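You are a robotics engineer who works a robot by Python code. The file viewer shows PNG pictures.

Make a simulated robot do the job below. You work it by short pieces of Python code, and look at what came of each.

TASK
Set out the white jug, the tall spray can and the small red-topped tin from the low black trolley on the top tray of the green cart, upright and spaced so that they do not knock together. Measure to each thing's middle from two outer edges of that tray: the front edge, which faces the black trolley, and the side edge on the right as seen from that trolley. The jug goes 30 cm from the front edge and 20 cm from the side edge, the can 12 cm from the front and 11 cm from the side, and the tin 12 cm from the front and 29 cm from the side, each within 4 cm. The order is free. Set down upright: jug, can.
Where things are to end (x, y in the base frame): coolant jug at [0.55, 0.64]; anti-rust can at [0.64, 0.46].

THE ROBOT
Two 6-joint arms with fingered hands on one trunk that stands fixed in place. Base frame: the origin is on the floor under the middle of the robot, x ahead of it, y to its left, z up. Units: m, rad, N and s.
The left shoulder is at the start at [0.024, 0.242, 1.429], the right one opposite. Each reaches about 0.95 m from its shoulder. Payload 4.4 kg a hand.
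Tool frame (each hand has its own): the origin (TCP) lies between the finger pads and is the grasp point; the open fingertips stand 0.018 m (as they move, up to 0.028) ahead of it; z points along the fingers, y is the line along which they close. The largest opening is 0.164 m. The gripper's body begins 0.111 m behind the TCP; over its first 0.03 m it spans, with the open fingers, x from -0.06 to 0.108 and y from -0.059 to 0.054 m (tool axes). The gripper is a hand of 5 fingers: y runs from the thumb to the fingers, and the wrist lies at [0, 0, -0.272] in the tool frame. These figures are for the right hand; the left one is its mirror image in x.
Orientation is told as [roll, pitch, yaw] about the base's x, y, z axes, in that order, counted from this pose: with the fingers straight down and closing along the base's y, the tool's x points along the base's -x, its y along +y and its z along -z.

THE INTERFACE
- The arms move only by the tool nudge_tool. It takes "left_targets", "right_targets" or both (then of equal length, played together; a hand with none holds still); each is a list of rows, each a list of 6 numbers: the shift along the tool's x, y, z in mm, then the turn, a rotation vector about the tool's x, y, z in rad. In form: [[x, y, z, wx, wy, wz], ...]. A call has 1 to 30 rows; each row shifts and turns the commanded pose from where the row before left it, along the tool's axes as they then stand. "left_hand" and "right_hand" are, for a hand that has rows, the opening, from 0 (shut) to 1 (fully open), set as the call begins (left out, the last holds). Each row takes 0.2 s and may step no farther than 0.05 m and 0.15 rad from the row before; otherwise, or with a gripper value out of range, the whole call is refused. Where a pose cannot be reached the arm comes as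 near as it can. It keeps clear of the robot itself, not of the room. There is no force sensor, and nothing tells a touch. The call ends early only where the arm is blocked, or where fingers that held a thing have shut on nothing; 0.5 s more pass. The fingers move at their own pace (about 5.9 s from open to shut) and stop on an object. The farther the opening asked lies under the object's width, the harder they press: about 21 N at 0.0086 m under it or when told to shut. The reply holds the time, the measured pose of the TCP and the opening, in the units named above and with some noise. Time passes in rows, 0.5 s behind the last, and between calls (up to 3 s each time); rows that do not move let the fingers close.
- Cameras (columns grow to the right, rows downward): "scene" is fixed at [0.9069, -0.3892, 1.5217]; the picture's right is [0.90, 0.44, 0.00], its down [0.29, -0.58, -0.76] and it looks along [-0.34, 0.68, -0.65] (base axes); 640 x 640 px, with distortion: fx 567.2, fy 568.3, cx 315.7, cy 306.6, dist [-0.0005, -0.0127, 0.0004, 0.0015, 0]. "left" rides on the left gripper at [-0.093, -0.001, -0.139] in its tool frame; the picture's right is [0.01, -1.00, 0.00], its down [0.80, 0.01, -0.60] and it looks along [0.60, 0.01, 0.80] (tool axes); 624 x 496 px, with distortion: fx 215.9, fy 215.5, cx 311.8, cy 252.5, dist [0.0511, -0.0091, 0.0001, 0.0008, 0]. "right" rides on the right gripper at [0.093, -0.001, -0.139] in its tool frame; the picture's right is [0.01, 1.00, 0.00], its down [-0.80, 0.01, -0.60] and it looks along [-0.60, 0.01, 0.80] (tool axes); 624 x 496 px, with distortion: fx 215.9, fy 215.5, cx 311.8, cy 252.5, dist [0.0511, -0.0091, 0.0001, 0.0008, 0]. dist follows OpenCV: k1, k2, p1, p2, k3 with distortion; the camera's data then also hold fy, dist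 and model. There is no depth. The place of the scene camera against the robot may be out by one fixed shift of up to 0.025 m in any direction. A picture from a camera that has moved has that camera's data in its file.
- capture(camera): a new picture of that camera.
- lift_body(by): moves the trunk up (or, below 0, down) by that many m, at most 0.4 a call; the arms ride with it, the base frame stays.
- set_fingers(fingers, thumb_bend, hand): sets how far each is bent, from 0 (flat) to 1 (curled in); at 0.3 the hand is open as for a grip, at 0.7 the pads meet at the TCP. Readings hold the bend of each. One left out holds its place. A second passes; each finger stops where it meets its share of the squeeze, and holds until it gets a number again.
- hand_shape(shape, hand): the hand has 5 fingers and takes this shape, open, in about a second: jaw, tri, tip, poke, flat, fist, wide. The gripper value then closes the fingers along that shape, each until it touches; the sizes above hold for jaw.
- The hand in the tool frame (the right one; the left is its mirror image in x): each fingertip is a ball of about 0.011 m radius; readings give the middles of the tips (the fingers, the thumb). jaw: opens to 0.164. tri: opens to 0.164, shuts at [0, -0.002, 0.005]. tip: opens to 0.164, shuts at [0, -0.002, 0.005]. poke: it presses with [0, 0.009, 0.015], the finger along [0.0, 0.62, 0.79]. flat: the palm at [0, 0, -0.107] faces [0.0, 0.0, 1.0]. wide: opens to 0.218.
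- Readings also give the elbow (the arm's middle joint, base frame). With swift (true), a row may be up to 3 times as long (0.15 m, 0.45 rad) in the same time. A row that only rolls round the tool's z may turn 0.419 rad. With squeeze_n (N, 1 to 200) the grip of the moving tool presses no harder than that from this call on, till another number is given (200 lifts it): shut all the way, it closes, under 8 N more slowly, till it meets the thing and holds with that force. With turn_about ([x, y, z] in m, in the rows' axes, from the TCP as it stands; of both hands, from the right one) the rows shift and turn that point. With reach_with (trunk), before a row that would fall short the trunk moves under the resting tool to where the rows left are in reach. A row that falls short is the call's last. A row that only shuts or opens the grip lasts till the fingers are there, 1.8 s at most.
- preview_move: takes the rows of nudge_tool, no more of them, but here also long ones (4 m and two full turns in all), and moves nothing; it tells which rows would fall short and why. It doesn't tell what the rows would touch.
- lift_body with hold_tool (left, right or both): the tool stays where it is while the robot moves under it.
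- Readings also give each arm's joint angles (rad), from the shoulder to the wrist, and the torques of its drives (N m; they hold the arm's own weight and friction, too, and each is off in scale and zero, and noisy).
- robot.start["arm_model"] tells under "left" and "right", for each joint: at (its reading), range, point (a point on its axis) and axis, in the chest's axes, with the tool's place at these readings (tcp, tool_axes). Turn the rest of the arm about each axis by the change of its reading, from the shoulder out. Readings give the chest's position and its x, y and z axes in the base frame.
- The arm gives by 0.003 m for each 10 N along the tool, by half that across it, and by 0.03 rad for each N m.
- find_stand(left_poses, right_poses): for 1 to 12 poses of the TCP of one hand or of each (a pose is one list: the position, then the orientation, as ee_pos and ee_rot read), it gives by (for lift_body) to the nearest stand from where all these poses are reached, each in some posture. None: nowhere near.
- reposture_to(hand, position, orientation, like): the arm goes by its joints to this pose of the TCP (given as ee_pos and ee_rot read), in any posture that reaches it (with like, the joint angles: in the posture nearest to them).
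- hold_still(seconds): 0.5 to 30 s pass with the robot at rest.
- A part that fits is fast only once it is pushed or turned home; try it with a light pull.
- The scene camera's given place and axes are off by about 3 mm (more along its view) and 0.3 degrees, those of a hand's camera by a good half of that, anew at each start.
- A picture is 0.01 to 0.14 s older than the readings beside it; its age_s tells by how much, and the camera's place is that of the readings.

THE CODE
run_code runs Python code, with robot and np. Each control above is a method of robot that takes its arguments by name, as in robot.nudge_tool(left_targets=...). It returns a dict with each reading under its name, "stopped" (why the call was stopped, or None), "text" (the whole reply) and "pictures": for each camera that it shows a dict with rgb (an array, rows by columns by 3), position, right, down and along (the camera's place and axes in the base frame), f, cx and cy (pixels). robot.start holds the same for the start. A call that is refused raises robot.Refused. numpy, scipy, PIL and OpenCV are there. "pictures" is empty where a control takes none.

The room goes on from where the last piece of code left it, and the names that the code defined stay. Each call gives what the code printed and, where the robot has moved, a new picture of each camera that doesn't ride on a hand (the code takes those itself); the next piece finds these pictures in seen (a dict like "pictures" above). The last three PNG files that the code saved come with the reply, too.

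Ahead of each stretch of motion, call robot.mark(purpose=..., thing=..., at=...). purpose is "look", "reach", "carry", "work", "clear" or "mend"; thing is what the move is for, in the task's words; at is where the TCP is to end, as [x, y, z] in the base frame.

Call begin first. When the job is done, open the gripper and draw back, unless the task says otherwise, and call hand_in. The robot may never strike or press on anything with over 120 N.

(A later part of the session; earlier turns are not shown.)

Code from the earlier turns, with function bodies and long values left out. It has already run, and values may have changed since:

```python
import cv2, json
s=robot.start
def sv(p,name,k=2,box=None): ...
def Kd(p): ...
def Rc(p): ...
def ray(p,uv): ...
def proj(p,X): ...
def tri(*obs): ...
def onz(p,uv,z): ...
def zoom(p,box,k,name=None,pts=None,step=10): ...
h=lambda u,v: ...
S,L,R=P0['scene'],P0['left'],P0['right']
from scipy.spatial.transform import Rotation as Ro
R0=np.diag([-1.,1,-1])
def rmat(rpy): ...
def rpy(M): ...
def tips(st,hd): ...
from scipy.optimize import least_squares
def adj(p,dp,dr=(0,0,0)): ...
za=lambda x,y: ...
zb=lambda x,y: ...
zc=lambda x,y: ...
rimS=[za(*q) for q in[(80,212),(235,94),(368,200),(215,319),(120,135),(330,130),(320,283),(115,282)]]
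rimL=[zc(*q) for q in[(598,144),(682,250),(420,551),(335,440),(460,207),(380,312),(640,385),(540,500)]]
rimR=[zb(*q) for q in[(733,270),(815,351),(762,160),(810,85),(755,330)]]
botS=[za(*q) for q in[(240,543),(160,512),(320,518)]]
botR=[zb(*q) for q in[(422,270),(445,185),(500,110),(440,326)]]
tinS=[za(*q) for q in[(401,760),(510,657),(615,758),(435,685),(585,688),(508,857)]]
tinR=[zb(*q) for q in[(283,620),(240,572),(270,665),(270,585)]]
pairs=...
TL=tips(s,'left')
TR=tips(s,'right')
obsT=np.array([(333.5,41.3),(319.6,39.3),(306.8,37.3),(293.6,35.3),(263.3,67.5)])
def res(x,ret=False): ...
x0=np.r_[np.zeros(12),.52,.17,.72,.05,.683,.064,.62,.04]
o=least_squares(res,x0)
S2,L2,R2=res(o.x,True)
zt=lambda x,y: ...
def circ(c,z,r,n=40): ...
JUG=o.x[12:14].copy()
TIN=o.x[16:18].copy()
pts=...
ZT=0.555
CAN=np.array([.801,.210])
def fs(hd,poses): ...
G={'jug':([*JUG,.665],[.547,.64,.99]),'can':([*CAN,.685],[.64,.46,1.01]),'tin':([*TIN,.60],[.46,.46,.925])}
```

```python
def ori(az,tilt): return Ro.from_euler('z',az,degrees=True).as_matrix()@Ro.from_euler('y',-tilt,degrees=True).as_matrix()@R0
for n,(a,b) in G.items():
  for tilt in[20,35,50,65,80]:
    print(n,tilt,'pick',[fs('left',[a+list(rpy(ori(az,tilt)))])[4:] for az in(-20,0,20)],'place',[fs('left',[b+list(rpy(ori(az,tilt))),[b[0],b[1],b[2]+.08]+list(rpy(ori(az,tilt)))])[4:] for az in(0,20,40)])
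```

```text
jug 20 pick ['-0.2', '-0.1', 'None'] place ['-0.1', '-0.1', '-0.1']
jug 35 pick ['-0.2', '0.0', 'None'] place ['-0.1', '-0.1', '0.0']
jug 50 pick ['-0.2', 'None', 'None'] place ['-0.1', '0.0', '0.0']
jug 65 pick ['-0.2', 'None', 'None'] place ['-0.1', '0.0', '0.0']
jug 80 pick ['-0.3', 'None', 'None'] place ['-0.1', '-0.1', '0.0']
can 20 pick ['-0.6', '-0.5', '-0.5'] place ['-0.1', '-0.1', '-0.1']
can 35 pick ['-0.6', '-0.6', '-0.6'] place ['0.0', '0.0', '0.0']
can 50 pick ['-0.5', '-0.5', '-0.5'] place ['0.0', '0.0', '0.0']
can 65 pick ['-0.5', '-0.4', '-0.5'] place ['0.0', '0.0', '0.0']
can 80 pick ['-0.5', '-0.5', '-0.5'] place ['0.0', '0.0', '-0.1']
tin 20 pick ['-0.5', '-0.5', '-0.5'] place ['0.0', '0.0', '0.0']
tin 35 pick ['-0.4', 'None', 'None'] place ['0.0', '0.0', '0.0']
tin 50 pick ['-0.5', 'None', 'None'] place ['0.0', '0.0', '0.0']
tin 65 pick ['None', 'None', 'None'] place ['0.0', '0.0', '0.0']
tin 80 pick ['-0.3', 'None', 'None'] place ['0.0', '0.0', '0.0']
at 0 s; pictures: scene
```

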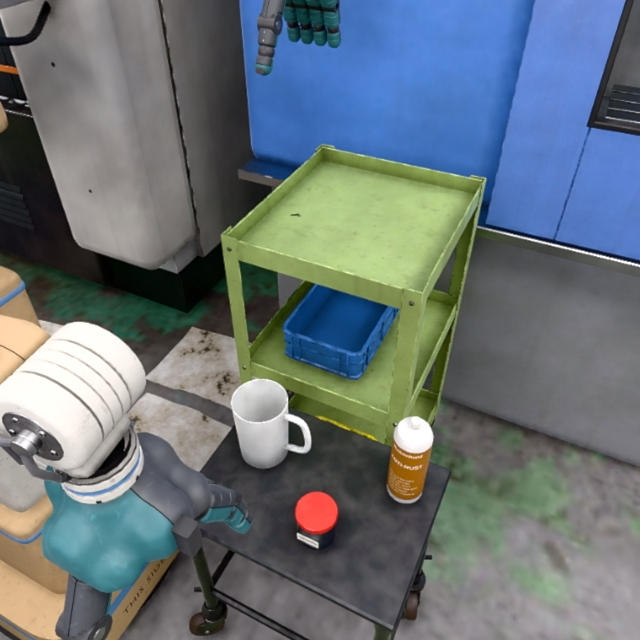

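```python
AM=s['arm_model']
def fk(q,hd='left',cp=None,cR=None):
    m=AM[hd];M=np.eye(3);t=np.zeros(3);pts=[]
    for i in range(7):
        p=np.array(m['point'][i]);a=np.array(m['axis'][i]);pts.append(M@p+t)
        if np.linalg.norm(a)>0:
            Q=cv2.Rodrigues(a/np.linalg.norm(a)*(q[i]-m['at'][i]))[0]
            t=M@(p-Q@p)+t;M=M@Q
    tcp=M@np.array(m['tcp'])+t;T=M@np.array(m['tool_axes']).T;pts=np.array(pts)
    if cp is not None: return cR@tcp+cp,cR@T,pts@cR.T+cp
    return tcp,T,pts
def chest(st): return np.array(st['chest position']),np.array(st['chest axes']).T
idx=[0,1,3,4,5,6]
def ik(p,M,q0,cp,cR,hd='left'):
    rg=np.array(AM[hd]['range'])[idx]
    def f(x):
        q=np.zeros(7);q[idx]=x;a,T,_=fk(q,hd,cp,cR)
        return np.r_[a-p,.3*cv2.Rodrigues(T@M.T)[0].ravel()]
    o=least_squares(f,np.clip(np.array(q0)[idx],rg[:,0]+1e-3,rg[:,1]-1e-3),bounds=(rg[:,0],rg[:,1]),max_nfev=60)
    q=np.zeros(7);q[idx]=o.x;return q,np.linalg.norm(o.fun)
cp0,cR0=chest(s)
print(fk(s['left_joint angles'],'left',cp0,cR0))
qn=np.array([.6,.1,0,.9,0,0.5,0])
np.set_printoptions(precision=3,suppress=True,linewidth=200)
for n,a,az,tilt,by in[('jug',G['jug'][0],0,20,-.1),('jug',G['jug'][0],0,35,0),('jug',G['jug'][0],0,35,-.1),('jug',G['jug'][0],0,50,-.1),('jug',G['jug'][0],-20,50,-.1),('jug',G['jug'][0],-20,50,-.2),('jugP',G['jug'][1],35,35,0),('jugP',G['jug'][1],35,35,-.1),('can',G['can'][0],0,65,-.3),('can',G['can'][0],0,65,-.4),('can',G['can'][0],0,80,-.4),('can',G['can'][0],0,80,-.5),('canP',G['can'][1],15,70,0),('tin',G['tin'][0],-20,35,-.4),('tin',G['tin'][0],0,20,-.5),('tinP',G['tin'][1],10,35,0)]:
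  for q0 in [qn,s['left_joint angles']]:
    cp=cp0+[0,0,by];q,e=ik(np.array(a),ori(az,tilt),q0,cp,cR0);pts=fk(q,'left',cp,cR0)[2]
    print(n,az,tilt,by,q,round(e,4),'elb',pts[3],'wr',pts[5])
```

```text
(array([0.3895, 0.5534, 1.2062]), array([[-1.0001,  0.0001,  0.0029],
       [ 0.0001,  1.    , -0.001 ],
       [-0.0029, -0.001 , -1.0001]]), array([[0.0201, 0.1702, 1.4277],
       [0.0228, 0.2422, 1.4278],
       [0.0265, 0.3481, 1.4304],
       [0.0656, 0.5943, 1.44  ],
       [0.1735, 0.6018, 1.4532],
       [0.3887, 0.5537, 1.4783],
       [0.3889, 0.5537, 1.4233]]))
jug 0 20 -0.1 [ 0.167 -0.117  0.     1.303 -0.143 -1.116  1.659] 0.0 elb [0.108 0.198 0.986] wr [0.428 0.169 0.921]
jug 0 20 -0.1 [ 0.191  0.057  0.     1.25  -2.862  1.093 -1.637] 0.0669 elb [0.119 0.259 0.987] wr [0.438 0.248 0.911]
jug 0 35 0 [ 0.158 -0.101  0.     0.867  2.858  0.419 -1.315] 0.0 elb [0.105 0.204 1.085] wr [0.365 0.169 0.888]
jug 0 35 0 [ 0.182 -0.018  0.     0.775 -2.862  0.311 -1.798] 0.0432 elb [0.115 0.232 1.085] wr [0.361 0.215 0.87 ]
jug 0 35 -0.1 [-0.001 -0.194  0.     1.37   2.862  0.762 -1.48 ] 0.0109 elb [0.05  0.174 0.981] wr [0.364 0.156 0.887]
jug 0 35 -0.1 [-0.005 -0.008  0.     1.347 -2.862  0.711 -1.787] 0.0611 elb [0.049 0.239 0.974] wr [0.36  0.239 0.869]
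jug 0 50 -0.1 [-0.102 -0.189  0.     1.315  2.862  0.348 -1.482] 0.004 elb [0.016 0.176 0.979] wr [0.313 0.164 0.839]
jug 0 50 -0.1 [-0.117 -0.104  0.     1.291 -2.862  0.276 -1.947] 0.0354 elb [0.01  0.206 0.975] wr [0.3   0.203 0.822]
jug -20 50 -0.1 [-0.071 -0.019  0.     1.316  0.602 -0.489  0.766] 0.0 elb [0.025 0.236 0.973] wr [0.325 0.24  0.84 ]
jug -20 50 -0.1 [-0.071 -0.019  0.     1.315 -2.539  0.489 -2.376] 0.0 elb [0.025 0.236 0.973] wr [0.325 0.24  0.84 ]
jug -20 50 -0.2 [-0.145 -0.048  0.     1.701  0.392 -0.778  0.986] 0.0 elb [-0.001  0.225  0.874] wr [0.325 0.24  0.84 ]
jug -20 50 -0.2 [-0.145 -0.048  0.     1.701 -2.749  0.778 -2.156] 0.0 elb [-0.001  0.225  0.874] wr [0.325 0.24  0.84 ]
jugP 35 35 0 [ 0.136  0.887  0.     1.47   0.531 -1.129  2.212] 0.0 elb [0.093 0.514 1.211] wr [0.419 0.551 1.213]
jugP 35 35 0 [ 0.136  0.888  0.     1.47  -2.61   1.129 -0.929] 0.0 elb [0.093 0.514 1.211] wr [0.419 0.551 1.213]
jugP 35 35 -0.1 [ 0.161  1.084  0.     1.617  0.697 -1.277  2.296] 0.0 elb [0.094 0.552 1.17 ] wr [0.419 0.551 1.213]
jugP 35 35 -0.1 [ 0.161  1.084  0.     1.617 -2.444  1.277 -0.846] 0.0 elb [0.094 0.552 1.17 ] wr [0.419 0.551 1.213]
can 0 65 -0.3 [ 0.529  0.063  0.     1.047 -0.162 -0.432  1.854] 0.0 elb [0.231 0.245 0.837] wr [0.554 0.21  0.8  ]
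can 0 65 -0.3 [ 0.537  0.136  0.     0.992 -2.862  0.362 -1.653] 0.0357 elb [0.236 0.27  0.842] wr [0.559 0.251 0.791]
can 0 65 -0.4 [ 0.54   0.086  0.     1.333 -0.077 -0.727  1.779] 0.0 elb [0.235 0.252 0.74 ] wr [0.554 0.21  0.8  ]
can 0 65 -0.4 [ 0.541  0.196  0.     1.296 -2.862  0.68  -1.574] 0.0441 elb [0.238 0.291 0.747] wr [0.561 0.262 0.797]
can 0 80 -0.4 [ 0.454  0.053  0.     1.261  2.843  0.32  -1.192] 0.0 elb [0.207 0.246 0.723] wr [0.533 0.21  0.732]
can 0 80 -0.4 [ 0.453  0.132  0.     1.214 -2.862  0.23  -1.684] 0.0367 elb [0.209 0.274 0.725] wr [0.536 0.25  0.72 ]
can 0 80 -0.5 [ 0.503  0.083  0.     1.494 -0.15  -0.595  1.821] 0.0 elb [0.224 0.253 0.633] wr [0.533 0.21  0.732]
can 0 80 -0.5 [ 0.498  0.21   0.     1.455 -2.862  0.525 -1.587] 0.0472 elb [0.225 0.298 0.639] wr [0.54  0.265 0.726]
canP 15 70 0 [ 0.038  0.395  0.     1.592  2.862  0.486 -0.864] 0.0129 elb [0.065 0.378 1.103] wr [0.393 0.383 1.092]
canP 15 70 0 [ 0.044  0.556  0.     1.556 -2.862  0.432 -1.221] 0.0437 elb [0.067 0.428 1.129] wr [0.394 0.443 1.112]
tin -20 35 -0.4 [ 0.571 -0.118  0.     1.364  0.028 -1.301  1.426] 0.0 elb [0.232 0.18  0.744] wr [0.544 0.114 0.823]
tin -20 35 -0.4 [ 0.599 -0.002  0.     1.311 -2.862  1.291 -1.773] 0.0414 elb [0.248 0.218 0.75 ] wr [0.563 0.161 0.82 ]
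tin 0 20 -0.5 [ 0.909 -0.103  0.     1.216 -0.068 -1.738  1.87 ] 0.0 elb [0.312 0.159 0.727] wr [0.597 0.061 0.856]
tin 0 20 -0.5 [ 0.964  0.054  0.     1.121 -2.862  1.725 -1.289] 0.0648 elb [0.337 0.208 0.748] wr [0.632 0.128 0.866]
tinP 10 35 0 [-0.202  0.667  0.     1.899  0.453 -1.058  1.936] 0.0 elb [-0.02   0.461  1.151] wr [0.306 0.433 1.148]
tinP 10 35 0 [-0.202  0.667  0.     1.899 -2.688  1.059 -1.206] 0.0 elb [-0.02   0.461  1.151] wr [0.306 0.433 1.148]
at 0 s; pictures: none, as the robot has not moved
```

```python
import time
t0=time.time()
def byfor(w,el):
    tilt=max(0,el-35);M=ori(0,tilt);p=w+M[:,2]*.272
    t=fs('left',[list(p)+list(rpy(M))])[4:]
    return -9 if t.startswith('None') else float(t)
out={}
for k in [0,-.2,-.4]:
    W=[]
    for el in (20,45,70):
        d=np.array([np.sin(np.radians(el)),0,-np.cos(np.radians(el))]);c=np.array([.024,.30,1.429+k])
        lo,hi=.5,.82
        for i in range(6):
            m=(lo+hi)/2
            if byfor(c+d*m,el)>=k-1e-6: lo=m
            else: hi=m
        W.append((el,round((lo+hi)/2,3)))
    print(k,W,time.time()-t0)
```

```text
0 [(20, 0.548), (45, 0.548), (70, 0.548)] 1.3904576301574707
-0.2 [(20, 0.552), (45, 0.552), (70, 0.552)] 2.6898512840270996
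-0.4 [(20, 0.562), (45, 0.573), (70, 0.583)] 4.085379123687744
at 0 s; pictures: scene
```

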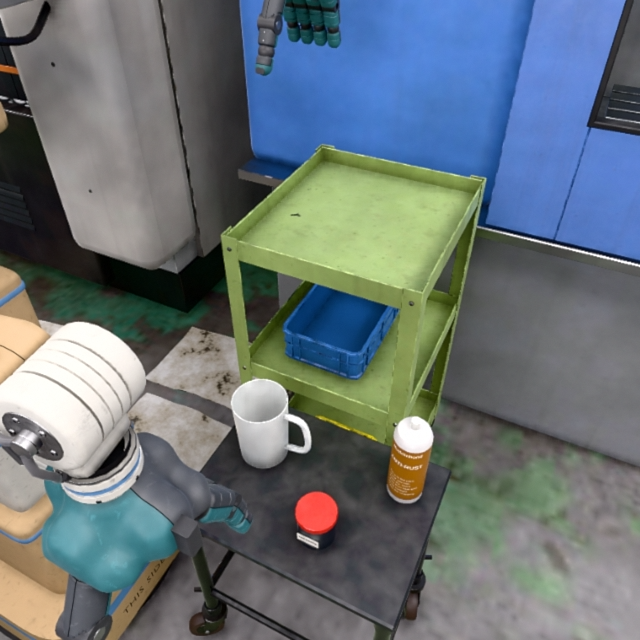

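```python
print('grey housing',tri((S2,h(310,537)),(L2,h(555,513))))
from scipy.spatial.transform import Slerp
from scipy.ndimage import gaussian_filter1d
def path(way,vmax=.045,acc=.014,blend=.03,wmax=.12,vend=None):
    # way: list of (pos,R); returns smooth, eased list of poses (without the first)
    P=np.array([w[0] for w in way],float);Q=Ro.from_matrix([w[1] for w in way])
    ds=[max(np.linalg.norm(P[i+1]-P[i]),(Q[i+1]*Q[i].inv()).magnitude()*vmax/wmax,1e-5) for i in range(len(P)-1)]
    u=np.r_[0,np.cumsum(ds)];N=max(int(u[-1]/.001),20);uu=np.linspace(0,u[-1],N)
    X=np.c_[[np.interp(uu,u,P[:,k]) for k in range(3)]].T
    V=(Slerp(u,Q)(np.clip(uu,0,u[-1]))*Q[0].inv()).as_rotvec();Y=np.c_[X,V]
    if blend and len(way)>2:
        E=np.r_[2*Y[0]-Y[:0:-1],Y,2*Y[-1]-Y[-2::-1]];Y=gaussian_filter1d(E,blend/(u[-1]/N),axis=0,mode='nearest')[N-1:2*N-1]
    sl=np.r_[0,np.cumsum(np.maximum(np.linalg.norm(np.diff(Y[:,:3],axis=0),axis=1),np.linalg.norm(np.diff(Y[:,3:],axis=0),axis=1)*vmax/wmax))]
    n=1;dec=vend or acc
    while True:
        k=np.arange(n);st=np.minimum(np.minimum((k+.7)*acc,(n-k-.3)*dec),vmax)
        if st.sum()>=sl[-1]:break
        n+=1
    ss=np.cumsum(st)*sl[-1]/st.sum()
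    Z=np.c_[[np.interp(ss,sl,Y[:,k]) for k in range(6)]].T
    return [(z[:3],(Ro.from_rotvec(z[3:])*Q[0]).as_matrix()) for z in Z]
def rows(p0,M0,ps):
    out=[]
    for p,M in ps:
        out.append([float(v) for v in np.r_[M0.T@(p-p0)*1000,Ro.from_matrix(M0.T@M).as_rotvec()]]);p0,M0=p,M
    return out
def dbox(X,lo,hi): X=np.atleast_2d(X);return np.linalg.norm(np.maximum(np.maximum(np.array(lo)-X,X-np.array(hi)),0),axis=1).min()
BOX=[([.35,.338,0],[.75,.78,.88]),([.35,.338,0],[.36,.78,.92]),([.35,.338,0],[.75,.348,.92]),([.74,.338,0],[.75,.78,.92]),([.35,.767,0],[.75,.78,.92]),([.428,-.03,0],[.87,.292,.556])]
def dworld(X): return min(dbox(X,*b) for b in BOX)
HP=np.array([[x,y,z] for x in(-.055,0,.055) for y,z in[(.105,.012),(.105,-.04),(.09,-.08),(.065,-.11),(.06,-.17),(-.06,-.17),(-.06,-.11),(0,-.11),(0,-.17)]]+[[0,-.111,.012],[0,-.111,-.05],[-.115,0,-.139]])
def sim(ps,q,cp,cR,name='',vb=False):
    Q=[];cl=[];E=[]
    for p,M in ps:
        q,e=ik(p,M,q,cp,cR);pts=fk(q,'left',cp,cR)[2];Q.append(q);E.append(e)
        seg=lambda a,b:np.linspace(a,b,12)
        cl.append([dworld(seg(pts[1],pts[3]))-.065,dworld(seg(pts[3],pts[5]))-.06,dworld(pts[5])-.075,dworld(p+HP@M.T)])
        if vb: print(p,q,np.array(cl[-1]),round(e,4))
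    Q=np.array(Q)
    print(name,len(ps),'err',round(max(E),4),'qmin',Q.min(0)[idx],'qmax',Q.max(0)[idx],'dq',round(np.abs(np.diff(Q,axis=0)).max(),2) if len(Q)>1 else 0,'clr',np.min(cl,axis=0))
    return q
W=lambda x,y,z,az,t:(np.array([x,y,z]),ori(az,t))
tj,tc,tt=40,65,35
plan={
'jug in':[W(.52,.169,.80,-18,tj),W(.521,.169,.66,-18,tj)],
'jug carry':[W(.521,.169,.66,-18,tj),W(.53,.169,.80,-18,tj),W(.57,.19,1.09,-15,tj),W(.547,.64,1.07,30,tj),W(.547,.64,.985,30,tj)],
'to can':[W(.547,.64,.985,30,tj),W(.48,.60,1.08,30,tj),W(.58,.19,1.03,-8,50),W(.70,.19,.72,0,tc),W(.801,.21,.66,3,tc)],
'can carry':[W(.801,.21,.66,3,tc),W(.80,.205,.75,3,tc),W(.72,.22,1.08,0,tc),W(.64,.46,1.07,15,tc),W(.64,.46,.985,15,tc)],
'to tin':[W(.64,.46,.985,15,tc),W(.55,.435,1.05,15,tc),W(.60,.17,1.03,-15,45),W(.66,.08,.72,-35,tt),W(.69,.061,.61,-35,tt)],
'tin carry':[W(.69,.061,.61,-35,tt),W(.68,.07,.7,-35,tt),W(.56,.2,1.03,-15,tt),W(.46,.46,1.02,15,tt),W(.46,.46,.935,15,tt)]}
for by in(-.2,-.27,-.33):
    q=np.array([0,0,0,1.5,.3,-.9,1.2]);print(by)
    for n,w in plan.items(): q=sim(path(w),q,cp0+[0,0,by],cR0,n)
```

```text
grey housing (array([-0.281,  0.766,  0.344]), [0.004, 0.004])
-0.2
jug in 6 err 0.0 qmin [-0.068 -0.089  1.714  0.136 -1.39   1.157] qmax [-0.001 -0.077  2.055  0.185 -0.996  1.249] dq 0.11 clr [0.26  0.055 0.04  0.048]
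jug carry 24 err 0.0082 qmin [-0.066 -0.082  1.738  0.144 -2.007  1.164] qmax [ 0.67   1.52   2.214  1.085 -1.024  2.374] dq 0.16 clr [0.045 0.05  0.04  0.041]
to can 25 err 0.0216 qmin [-0.24  -0.072  0.484 -1.266 -1.839  1.529] qmax [ 0.667  1.93   2.321  1.219 -0.141  3.002] dq 0.71 clr [0.079 0.057 0.062 0.026]
can carry 20 err 0.0151 qmin [ 0.174  0.03   0.495 -1.26  -1.375  1.752] qmax [ 0.667  0.857  2.047  0.31  -0.146  3.002] dq 0.71 clr [0.049 0.047 0.064 0.018]
to tin 21 err 0.0 qmin [ 0.084 -0.029  0.589  0.207 -1.809  0.926] qmax [ 0.683  0.981  2.342  0.42  -0.704  2.421] dq 0.21 clr [0.062 0.061 0.095 0.013]
tin carry 21 err 0.0067 qmin [-0.136 -0.028  0.673  0.231 -2.007  0.953] qmax [ 0.652  1.8    2.305  1.089 -0.756  2.726] dq 0.37 clr [0.051 0.054 0.099 0.008]
-0.27
jug in 6 err 0.0 qmin [-0.05  -0.089  1.911  0.135 -1.608  1.202] qmax [ 0.101 -0.049  2.186  0.153 -1.205  1.329] dq 0.12 clr [0.223 0.055 0.04  0.048]
jug carry 24 err 0.0221 qmin [-0.042 -0.088  1.726  0.139 -2.007  1.209] qmax [ 0.813  1.602  2.242  1.203 -1.221  2.363] dq 0.16 clr [0.007 0.012 0.04  0.041]
to can 25 err 0.0279 qmin [-0.041 -0.068  0.79  -0.561 -1.986  1.567] qmax [ 0.631  1.931  2.309  1.376 -0.269  2.703] dq 0.44 clr [0.019 0.018 0.065 0.026]
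can carry 20 err 0.0 qmin [ 0.265  0.035  0.84  -0.493 -1.525  1.771] qmax [ 0.702  0.99   2.061  0.445 -0.302  2.292] dq 0.16 clr [0.001 0.    0.066 0.018]
to tin 21 err 0.0 qmin [ 0.196 -0.032  0.972  0.263 -1.949  1.046] qmax [ 0.686  1.229  2.362  0.567 -0.982  2.569] dq 0.2 clr [0.007 0.009 0.095 0.013]
tin carry 21 err 0.0231 qmin [-0.206 -0.032  1.015  0.257 -2.007  1.056] qmax [ 0.695  1.928  2.278  1.328 -0.888  2.806] dq 0.44 clr [0.008 0.008 0.099 0.008]
-0.33
jug in 6 err 0.0 qmin [ 0.001 -0.083  2.051  0.135 -1.796  1.25 ] qmax [ 0.226  0.013  2.269  0.18  -1.388  1.43 ] dq 0.12 clr [0.175 0.055 0.04  0.048]
jug carry 24 err 0.0315 qmin [ 0.014 -0.079  1.668  0.136 -2.007  1.26 ] qmax [ 0.939  1.609  2.269  1.22  -1.283  2.331] dq 0.18 clr [-0.015 -0.01   0.04   0.041]
to can 25 err 0.0241 qmin [ 0.067 -0.06   1.058 -0.3   -2.007  1.601] qmax [ 0.768  1.931  2.266  1.465 -0.466  2.588] dq 0.41 clr [-0.011 -0.01   0.065  0.026]
can carry 20 err 0.0 qmin [ 0.363  0.041  1.091 -0.283 -1.632  1.787] qmax [ 0.836  1.079  2.057  0.56  -0.495  2.316] dq 0.15 clr [-0.032 -0.032  0.066  0.018]
to tin 21 err 0.0068 qmin [ 0.305 -0.031  1.17   0.276 -2.007  1.106] qmax [ 0.823  1.414  2.34   0.738 -1.164  2.643] dq 0.22 clr [-0.028 -0.026  0.095  0.013]
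tin carry 21 err 0.0329 qmin [-0.002 -0.03   1.202  0.278 -2.007  1.114] qmax [ 0.818  1.929  2.24   1.512 -1.048  2.687] dq 0.51 clr [-0.016 -0.025  0.099  0.008]
at 0 s; pictures: none, as the robot has not moved
```

```python
tj=35;azj=-15
qs=np.array(s['left_joint angles'])
for z in(1.0,.92):
    w=W(.52,.169,z,azj,tj);qg,e=ik(*w,np.array([0,0,0,1.5,.3,-.9,1.2]),cp0,cR0);print(qg,e)
    for a in np.linspace(0,1,11):
        p,M,pts=fk(qs+(qg-qs)*a,'left',cp0,cR0);print('  ',p,M[:,2],round(dworld(p+HP@M.T),3))
q=sim(path([W(.52,.169,1.0,azj,tj),W(.521,.169,.66,azj,tj)]),qg,cp0,cR0,'in',True)
q=sim(path([W(.521,.169,.66,azj,tj),W(.525,.169,.80,azj,tj),W(.54,.19,1.09,-10,tj),W(.547,.64,1.07,30,tj),W(.547,.64,.985,30,tj)]),q,cp0,cR0,'carry',True)
print(fs('left',[[.521,.169,z]+list(rpy(ori(azj,tj))) for z in(.655,.7,.8,.9,1.)]))
```

```text
[ 0.07  -0.113  0.     2.056  0.041 -1.529  1.314] 7.0617554180836145e-09
   [0.39  0.553 1.206] [ 0.003 -0.001 -1.   ] 0.274
   [0.462 0.437 1.181] [ 0.253 -0.383 -0.889] 0.199
   [0.522 0.34  1.212] [ 0.464 -0.663 -0.588] 0.2
   [0.57  0.289 1.273] [ 0.638 -0.744 -0.197] 0.237
   [0.608 0.291 1.329] [ 0.78  -0.608  0.149] 0.302
   [0.636 0.331 1.347] [ 0.889 -0.319  0.329] 0.273
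   [0.652 0.377 1.313] [0.958 0.003 0.288] 0.27
   [0.651 0.395 1.233] [0.972 0.23  0.049] 0.213
   [0.63  0.365 1.134] [ 0.915  0.277 -0.294] 0.109
   [0.587 0.284 1.047] [ 0.775  0.13  -0.618] 0.151
   [0.52  0.169 1.   ] [ 0.554 -0.148 -0.819] 0.069
[-0.007 -0.118  0.     1.878  0.055 -1.284  1.271] 5.73997114492933e-15
   [0.39  0.553 1.206] [ 0.003 -0.001 -1.   ] 0.274
   [0.455 0.445 1.175] [ 0.228 -0.377 -0.898] 0.194
   [0.513 0.354 1.194] [ 0.431 -0.654 -0.621] 0.187
   [0.563 0.306 1.239] [ 0.614 -0.746 -0.26 ] 0.202
   [0.605 0.306 1.28 ] [ 0.772 -0.632  0.064] 0.257
   [0.636 0.34  1.289] [ 0.897 -0.369  0.243] 0.226
   [0.653 0.382 1.249] [ 0.974 -0.062  0.218] 0.21
   [0.652 0.399 1.166] [0.985 0.17  0.005] 0.159
   [0.629 0.37  1.064] [ 0.919  0.239 -0.314] 0.038
   [0.584 0.289 0.972] [ 0.772  0.118 -0.625] 0.09
   [0.52  0.169 0.92 ] [ 0.554 -0.148 -0.819] 0.05
[0.52  0.169 0.991] [ 0.058 -0.115  0.     2.038  0.041 -1.501  1.307] [0.284 0.232 0.246 0.065] 0.0
[0.52  0.169 0.969] [ 0.033 -0.119  0.     1.992  0.043 -1.433  1.294] [0.291 0.221 0.226 0.058] 0.0
[0.52  0.169 0.934] [ 0.003 -0.119  0.     1.912  0.051 -1.326  1.277] [0.299 0.2   0.194 0.052] 0.0
[0.52  0.169 0.892] [-0.019 -0.113  0.     1.805  0.064 -1.2    1.262] [0.304 0.171 0.159 0.05 ] 0.0
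[0.52  0.169 0.851] [-0.025 -0.102  0.     1.685  0.079 -1.074  1.251] [0.304 0.14  0.125 0.05 ] 0.0
[0.521 0.169 0.809] [-0.017 -0.088  0.     1.55   0.098 -0.947  1.243] [0.3   0.111 0.096 0.05 ] 0.0
[0.521 0.169 0.768] [ 0.008 -0.073  0.     1.396  0.12  -0.816  1.234] [0.291 0.087 0.072 0.05 ] 0.0
[0.521 0.169 0.726] [ 0.05  -0.056  0.     1.217  0.149 -0.677  1.221] [0.278 0.072 0.057 0.05 ] 0.0
[0.521 0.169 0.691] [ 0.105 -0.042  0.     1.037  0.186 -0.547  1.202] [0.262 0.067 0.054 0.05 ] 0.0
[0.521 0.169 0.669] [ 0.152 -0.032  0.     0.899  0.222 -0.455  1.179] [0.25  0.067 0.054 0.05 ] 0.0
[0.521 0.169 0.66 ] [ 0.176 -0.029  0.     0.835  0.244 -0.414  1.164] [0.244 0.067 0.054 0.05 ] 0.0
in 11 err 0.0 qmin [-0.025 -0.119  0.835  0.041 -1.501  1.164] qmax [ 0.176 -0.029  2.038  0.244 -0.414  1.307] dq 0.18 clr [0.244 0.067 0.054 0.05 ]
[0.521 0.169 0.67 ] [ 0.152 -0.032  0.     0.902  0.222 -0.457  1.18 ] [0.25  0.067 0.054 0.05 ] 0.0
[0.522 0.169 0.693] [ 0.105 -0.042  0.     1.043  0.184 -0.553  1.205] [0.262 0.068 0.054 0.05 ] 0.0
[0.523 0.169 0.73 ] [ 0.052 -0.056  0.     1.227  0.146 -0.688  1.225] [0.277 0.073 0.058 0.05 ] 0.0
[0.524 0.169 0.774] [ 0.013 -0.072  0.     1.409  0.116 -0.834  1.241] [0.289 0.089 0.074 0.05 ] 0.0
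[0.526 0.171 0.818] [-0.005 -0.085  0.     1.564  0.092 -0.97   1.259] [0.296 0.116 0.101 0.049] 0.0
[0.528 0.173 0.861] [-0.005 -0.092  0.     1.697  0.071 -1.101  1.285] [0.297 0.147 0.132 0.046] 0.0
[0.53  0.177 0.905] [ 0.012 -0.094  0.     1.814  0.054 -1.231  1.314] [0.293 0.177 0.168 0.044] 0.0
[0.533 0.18  0.949] [ 0.045 -0.089  0.     1.916  0.042 -1.361  1.348] [0.283 0.204 0.206 0.047] 0.0
[0.535 0.183 0.993] [ 0.095 -0.073  0.     2.004  0.038 -1.493  1.388] [0.269 0.224 0.245 0.054] 0.0
[0.537 0.187 1.036] [ 0.162 -0.043  0.     2.077  0.046 -1.626  1.44 ] [0.249 0.232 0.285 0.086] 0.0
[0.54  0.201 1.077] [ 0.235  0.036  0.     2.134  0.093 -1.747  1.53 ] [0.224 0.225 0.321 0.119] 0.0
[0.541 0.242 1.087] [ 0.244  0.197  0.     2.147  0.206 -1.756  1.67 ] [0.213 0.215 0.323 0.126] 0.0
[0.541 0.286 1.086] [ 0.224  0.352  0.     2.134  0.309 -1.709  1.793] [0.224 0.224 0.316 0.132] 0.0
[0.542 0.33  1.084] [ 0.2    0.498  0.     2.108  0.4   -1.646  1.901] [0.244 0.241 0.312 0.149] 0.0
[0.543 0.374 1.082] [ 0.174  0.632  0.     2.07   0.479 -1.573  1.994] [0.268 0.259 0.31  0.16 ] 0.0
[0.544 0.418 1.08 ] [ 0.15   0.751  0.     2.019  0.544 -1.496  2.07 ] [0.293 0.275 0.309 0.153] 0.0
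[0.544 0.462 1.078] [ 0.128  0.852  0.     1.957  0.599 -1.42   2.128] [0.317 0.288 0.307 0.148] 0.0
[0.545 0.506 1.076] [ 0.112  0.935  0.     1.884  0.645 -1.35   2.17 ] [0.337 0.297 0.306 0.155] 0.0
[0.546 0.55  1.074] [ 0.105  1.     0.     1.8    0.682 -1.288  2.194] [0.354 0.302 0.304 0.153] 0.0
[0.546 0.593 1.071] [ 0.108  1.044  0.     1.702  0.711 -1.234  2.2  ] [0.364 0.305 0.302 0.146] 0.0
[0.547 0.632 1.054] [ 0.118  1.037  0.     1.587  0.704 -1.176  2.179] [0.361 0.291 0.285 0.111] 0.0
[0.547 0.639 1.018] [ 0.116  0.969  0.     1.513  0.65  -1.12   2.142] [0.345 0.259 0.25  0.079] 0.0
[0.547 0.64  0.995] [ 0.116  0.924  0.     1.471  0.616 -1.084  2.118] [0.334 0.238 0.227 0.064] 0.0
[0.547 0.64  0.985] [ 0.117  0.906  0.     1.453  0.602 -1.068  2.108] [0.33  0.229 0.217 0.06 ] 0.0
carry 24 err 0.0 qmin [-0.005 -0.094  0.902  0.038 -1.756  1.18 ] qmax [ 0.244  1.044  2.147  0.711 -0.457  2.2  ] dq 0.18 clr [0.213 0.067 0.054 0.044]
by: -0.1
at 0 s; pictures: scene
```

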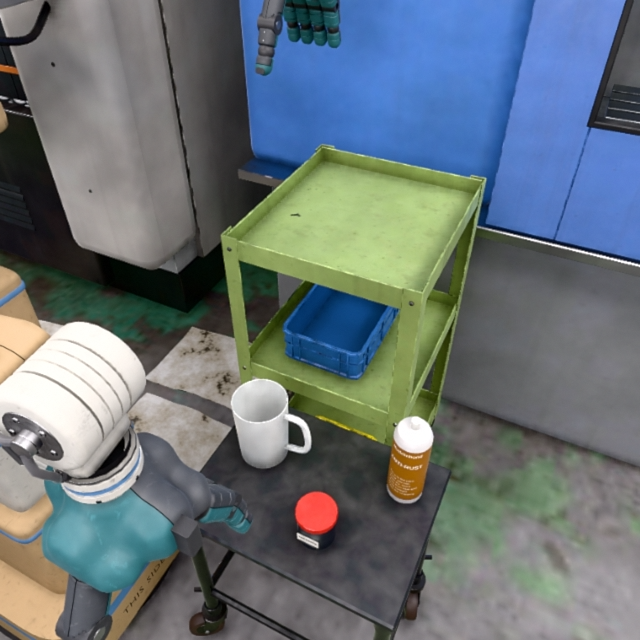

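```python
azj=-18
fl=lambda a:[float(v) for v in a]
def show(r):
    global st;st=r
    print('stopped',r['stopped'],'t',r['t']);M=rmat(r['left_ee_rot']);z=M[:,2]
    print('pos',r['left_ee_pos'],'az/tilt/ytilt',np.degrees([np.arctan2(z[1],z[0]),np.arccos(-z[2]),np.arcsin(M[2,1])]),'w',r['left_grip_width'])
    for k in['left_joint angles','left_joint torques','left_elbow','left_fingertips','chest position','chest axes','right_ee_pos']:print(k,r[k])
def cur(): return np.array(st['left_ee_pos']),rmat(st['left_ee_rot'])
def snapL():
    r=robot.capture(camera='left');return r['pictures']['left']
w=W(.52,.175,1.02,azj,tj);qg,e=ik(*w,np.array([0,0,0,1.5,.3,-.9,1.2]),cp0,cR0);print(qg)
robot.mark(purpose='reach',thing='white jug',at=[.521,.169,.66])
show(robot.reposture_to(hand='left',position=fl(w[0]),orientation=fl(rpy(w[1])),like=fl(qg)))
L1=snapL()
def models(): return np.r_[circ(JUG,.709,.052),circ(TIN,.6266,.0365),circ(CAN,ZT,.032),circ(CAN,.72,.032),[[*CAN,.763]]]
zoom(L1,(0,0,624,496),2,'a.png',proj(L1,models()),50)
```

```text
[ 0.104 -0.039  0.     2.089  0.128 -1.598  1.323]
stopped None t 6.1
pos [0.5217, 0.1766, 1.0203] az/tilt/ytilt [-18.22  34.95   0.  ] w 0.164
left_joint angles [0.089, -0.044, 0.0, 2.117, 0.127, -1.607, 1.314]
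left_joint torques [11.97, 0.16, -0.53, 8.14, 0.13, 1.37, -0.16]
left_elbow [0.0815, 0.2233, 1.0783]
left_fingertips [[-0.0434, 0.0928, 0.0063], [-0.0135, 0.0924, 0.0058], [0.0138, 0.0927, 0.0055], [0.0424, 0.093, 0.0055], [0.0004, -0.0977, 0.0029]]
chest position [0.01, -0.0005, 1.4285]
chest axes [[1.0, 0.0, -0.0072], [0.0, 1.0, 0.0002], [0.0072, -0.0002, 1.0]]
right_ee_pos [0.6615, -0.2431, 0.9608]
at 6 s; pictures: scene, a.png
```

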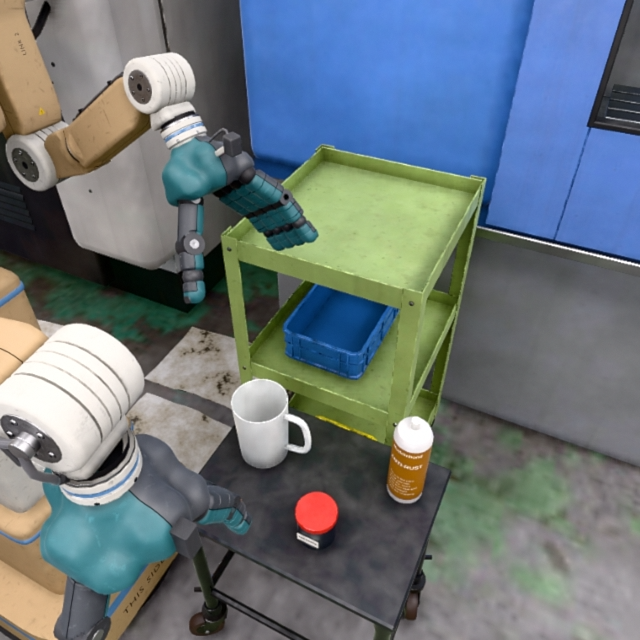

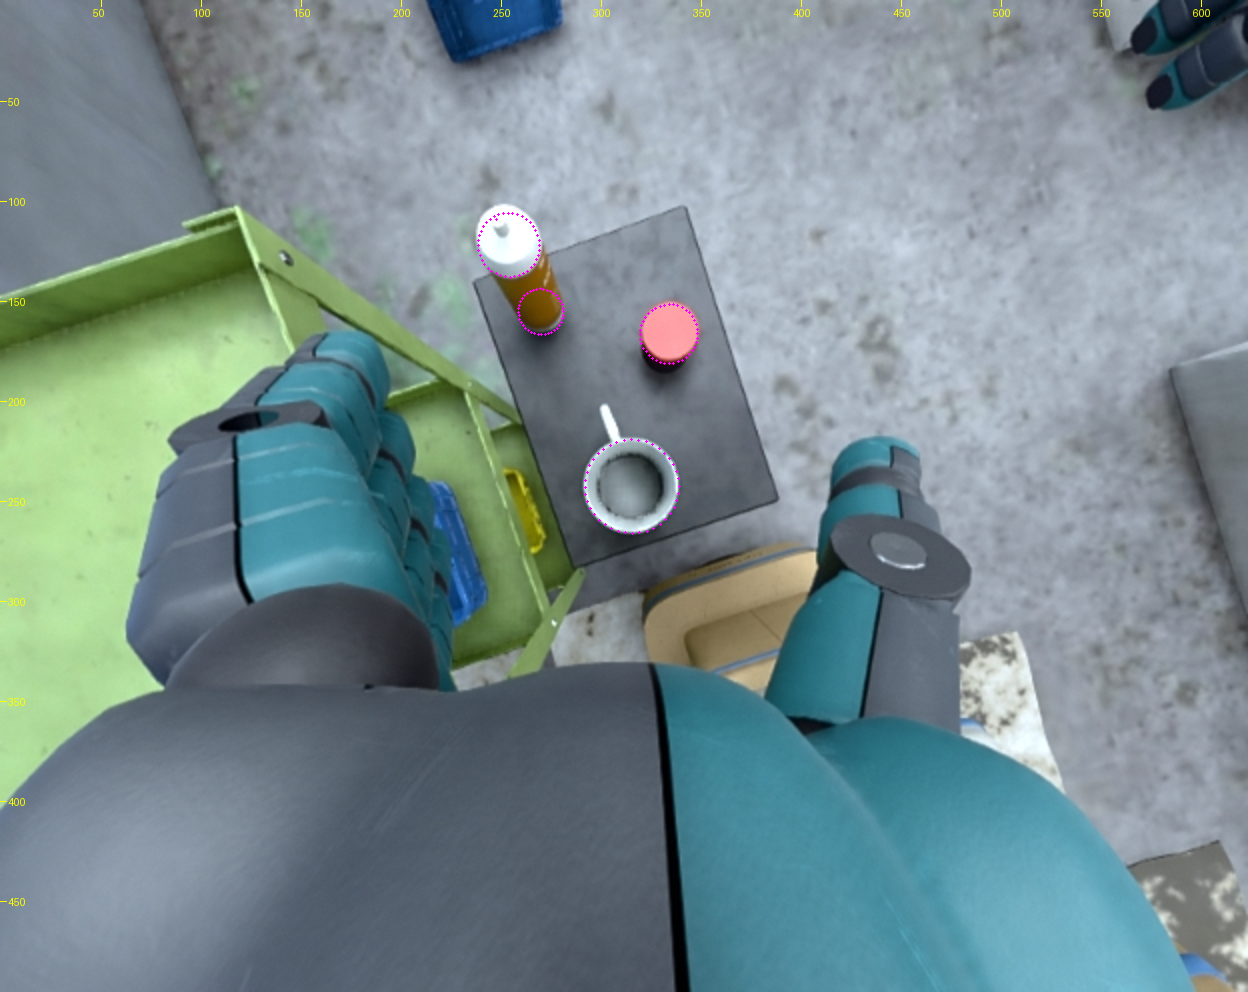

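```python
def go(way,hand=None,dry=False,squeeze=None,**kw):
    p0,M0=cur();ps=path([(p0,M0)]+way,**kw);rw=rows(p0,M0,ps)
    sim(ps,np.array(st['left_joint angles']),*chest(st),'sim')
    pv=robot.preview_move(left_targets=rw);print('PREVIEW',pv['text'])
    if dry: return pv
    a={'left_targets':rw}
    if hand is not None:a['left_hand']=hand
    if squeeze: a['squeeze_n']=squeeze
    show(robot.nudge_tool(**a))
zoom(L1,(220,90,400,290),5,'a.png',proj(L1,models()))
pv=go([W(.521,.169,.66,azj,tj)],dry=True,vend=.008);print({k:v for k,v in pv.items() if k!='pictures'})
```

```text
sim 13 err 0.0 qmin [-0.017 -0.057  0.814  0.141 -1.564  1.022] qmax [ 0.185 -0.01   2.067  0.364 -0.419  1.323] dq 0.16 clr [0.241 0.059 0.045 0.043]
PREVIEW every row is in reach
left fingertips at the last pose, as now bent (base frame): [[0.585, 0.244, 0.679], [0.562, 0.251, 0.663], [0.541, 0.258, 0.647], [0.518, 0.266, 0.63], [0.492, 0.074, 0.657]]
{'stopped': None, 'text': 'every row is in reach\nleft fingertips at the last pose, as now bent (base frame): [[0.585, 0.244, 0.679], [0.562, 0.251, 0.663], [0.541, 0.258, 0.647], [0.518, 0.266, 0.63], [0.492, 0.074, 0.657]]', 'every row is in reach': '', 'left fingertips at the last pose, as now bent (base frame)': [[0.585, 0.244, 0.679], [0.562, 0.251, 0.663], [0.541, 0.258, 0.647], [0.518, 0.266, 0.63], [0.492, 0.074, 0.657]]}
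at 6 s; pictures: scene, a.png
```

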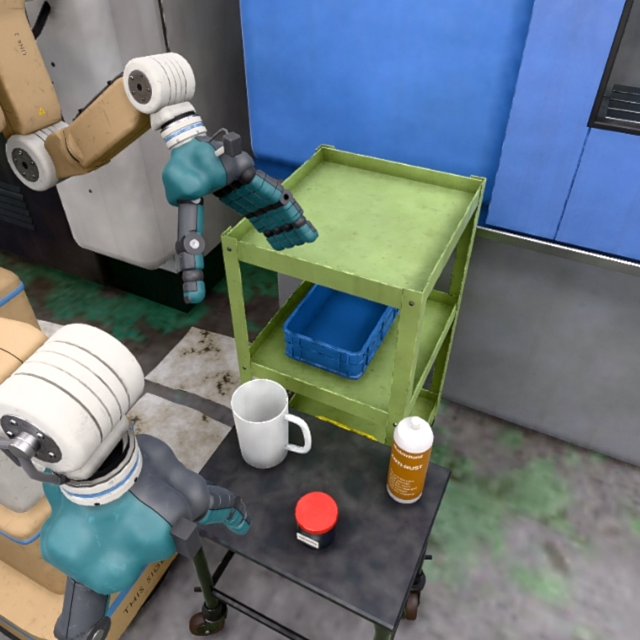

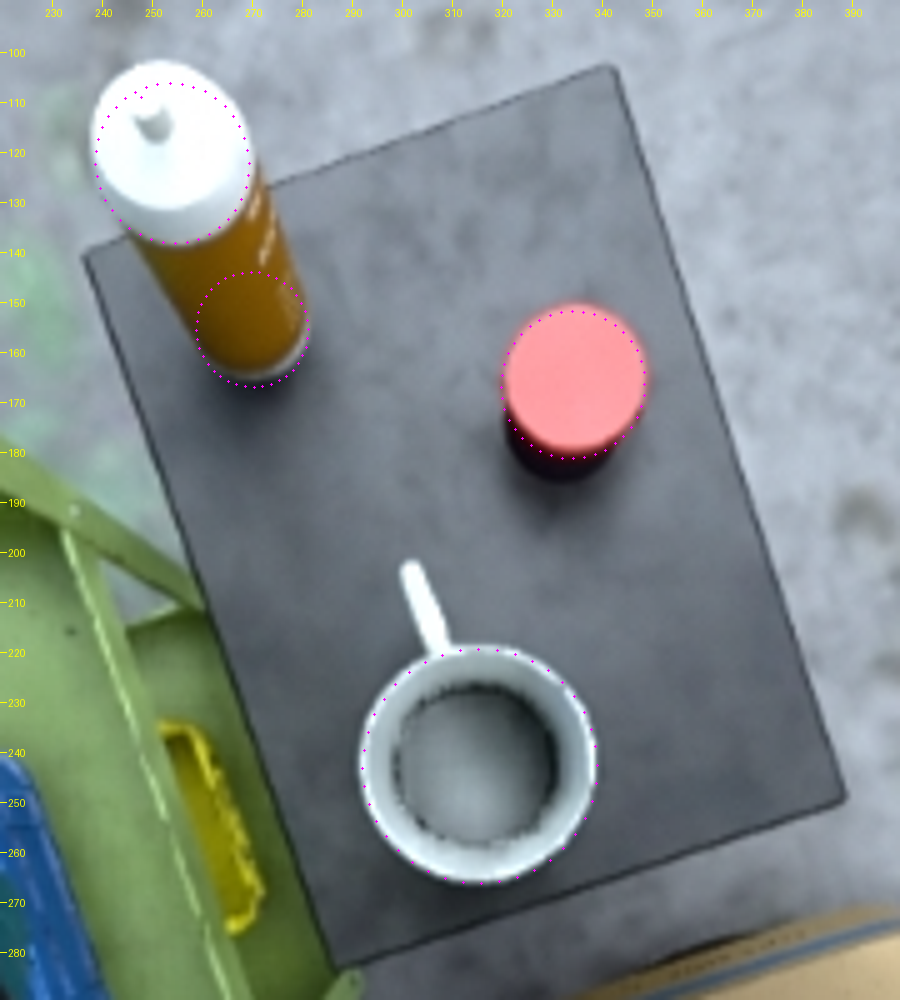

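```python
go([W(.515,.172,.662,azj,tj)],vend=.008,hand=.92)
L3=snapL()
zoom(L3,(0,0,624,496),2,'a.png',proj(L3,models()),50)
```

```text
sim 12 err 0.0 qmin [-0.026 -0.055  0.857  0.142 -1.561  1.021] qmax [ 0.158 -0.009  2.066  0.36  -0.437  1.321] dq 0.16 clr [0.247 0.057 0.042 0.042]
PREVIEW every row is in reach
left fingertips at the last pose, as now bent (base frame): [[0.579, 0.247, 0.682], [0.556, 0.254, 0.665], [0.534, 0.261, 0.649], [0.512, 0.269, 0.632], [0.486, 0.077, 0.659]]
stopped None t 8.9
pos [0.5144, 0.1719, 0.6617] az/tilt/ytilt [-17.734  35.065   0.094] w 0.1523
left_joint angles [0.129, -0.021, 0.0, 0.908, 0.323, -0.449, 1.042]
left_joint torques [12.3, 1.24, -0.59, 7.44, 0.03, 1.25, -0.09]
left_elbow [0.0969, 0.2325, 1.081]
left_fingertips [[-0.0431, 0.086, 0.0073], [-0.015, 0.0856, 0.0069], [0.0147, 0.0859, 0.0072], [0.0429, 0.0856, 0.0062], [0.0009, -0.0895, 0.004]]
chest position [0.0099, -0.0005, 1.4285]
chest axes [[1.0, 0.0, -0.0072], [0.0, 1.0, 0.0002], [0.0072, -0.0002, 1.0]]
right_ee_pos [0.6614, -0.243, 0.9608]
at 9 s; pictures: scene, a.png
```

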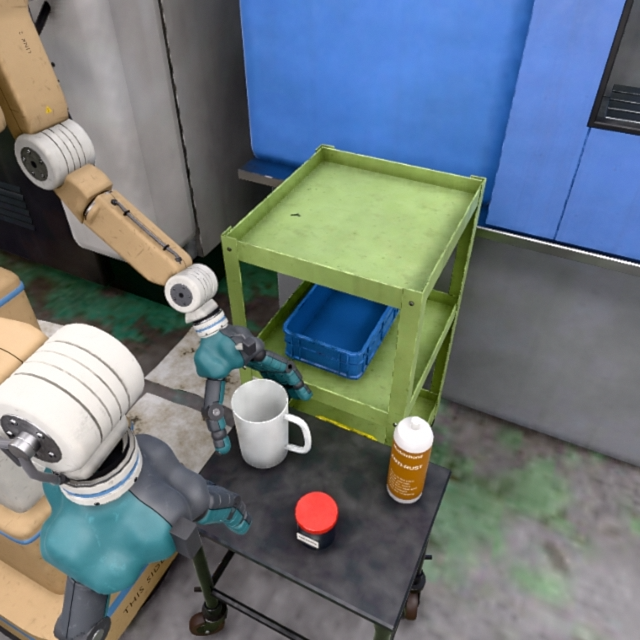

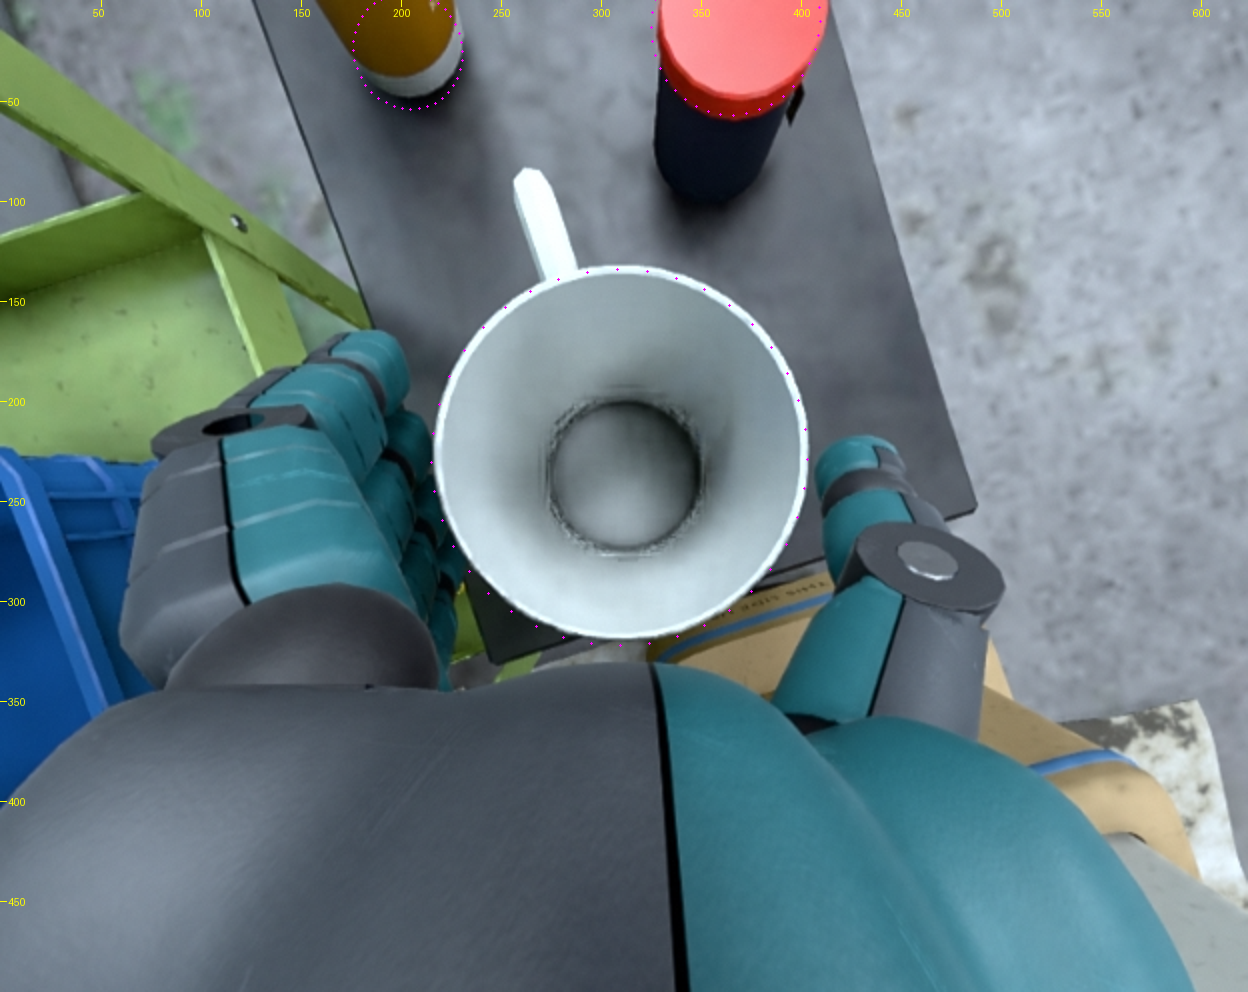

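```python
Z=[0.]*6
show(robot.nudge_tool(left_targets=[Z]*3,left_hand=0.0))
L4=snapL()
zoom(L4,(0,0,624,496),2,'a.png',proj(L4,models()),50)
```

```text
stopped None t 13.1
pos [0.5141, 0.1721, 0.6613] az/tilt/ytilt [-17.848  34.951   0.094] w 0.0902
left_joint angles [0.129, -0.021, 0.0, 0.908, 0.319, -0.45, 1.045]
left_joint torques [13.26, 0.26, -0.25, 7.76, 0.21, 1.48, -0.09]
left_elbow [0.0969, 0.2325, 1.081]
left_fingertips [[-0.0423, 0.0531, 0.0063], [-0.0136, 0.0532, 0.0061], [0.0134, 0.0536, 0.0052], [0.0437, 0.0531, 0.0063], [-0.0002, -0.0637, 0.0033]]
chest position [0.0101, -0.0005, 1.4285]
chest axes [[1.0, 0.0, -0.0073], [0.0, 1.0, 0.0002], [0.0073, -0.0002, 1.0]]
right_ee_pos [0.6616, -0.243, 0.9608]
at 13 s; pictures: scene, a.png
```

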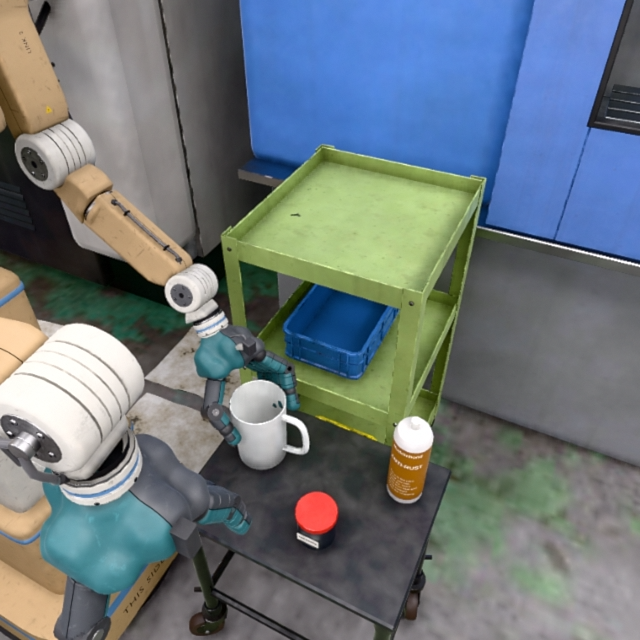

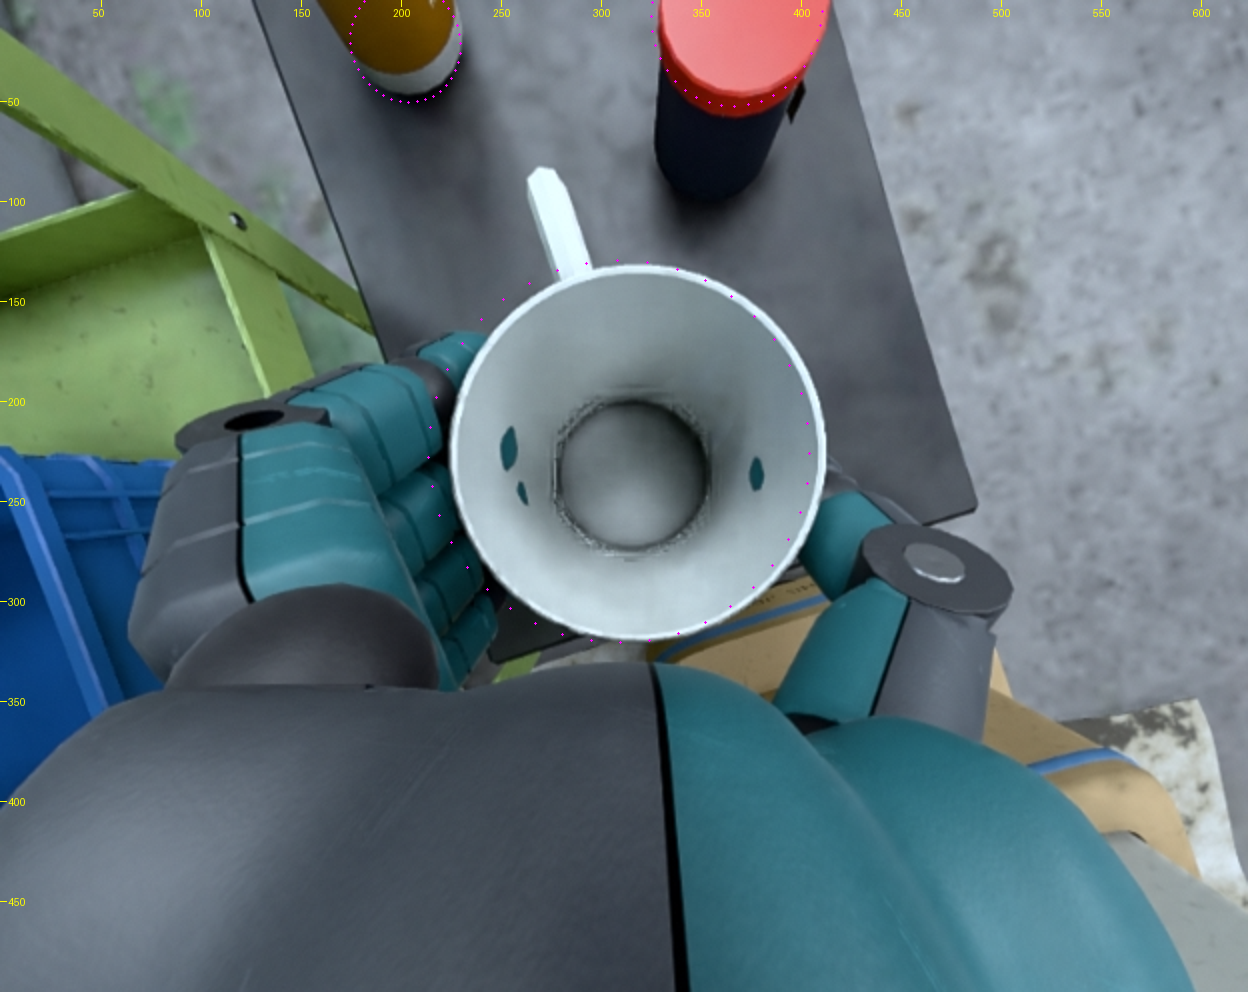

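```python
zg_jug=cur()[0][2]
robot.mark(purpose='carry',thing='white jug',at=[.538,.638,.985])
go([W(.516,.172,.80,azj,tj)],acc=.009,vend=.014)
L5=snapL()
zoom(L5,(0,0,624,496),2,'a.png',None,50)
```

```text
sim 7 err 0.0 qmin [-0.022 -0.053  0.898  0.177 -0.926  1.039] qmax [ 0.141 -0.012  1.522  0.337 -0.462  1.17 ] dq 0.15 clr [0.251 0.057 0.043 0.045]
PREVIEW every row is in reach
left fingertips at the last pose, as now bent (base frame): [[0.568, 0.209, 0.82], [0.546, 0.216, 0.804], [0.524, 0.223, 0.787], [0.501, 0.231, 0.771], [0.497, 0.109, 0.798]]
stopped None t 14.8
pos [0.5155, 0.1693, 0.8033] az/tilt/ytilt [-17.649  35.008   0.188] w 0.0902
left_joint angles [-0.04, -0.075, 0.0, 1.56, 0.15, -0.942, 1.169]
left_joint torques [11.98, -0.51, -0.49, 9.18, 0.37, 1.56, -0.05]
left_elbow [0.0374, 0.2142, 1.0759]
left_fingertips [[-0.0423, 0.0531, 0.0063], [-0.0136, 0.0532, 0.0061], [0.0134, 0.0536, 0.0052], [0.0437, 0.0531, 0.0063], [-0.0002, -0.0637, 0.0033]]
chest position [0.0096, -0.0006, 1.4285]
chest axes [[1.0, 0.0, -0.007], [0.0, 1.0, 0.0003], [0.007, -0.0003, 1.0]]
right_ee_pos [0.6616, -0.2431, 0.9608]
at 15 s; pictures: scene, a.png
```

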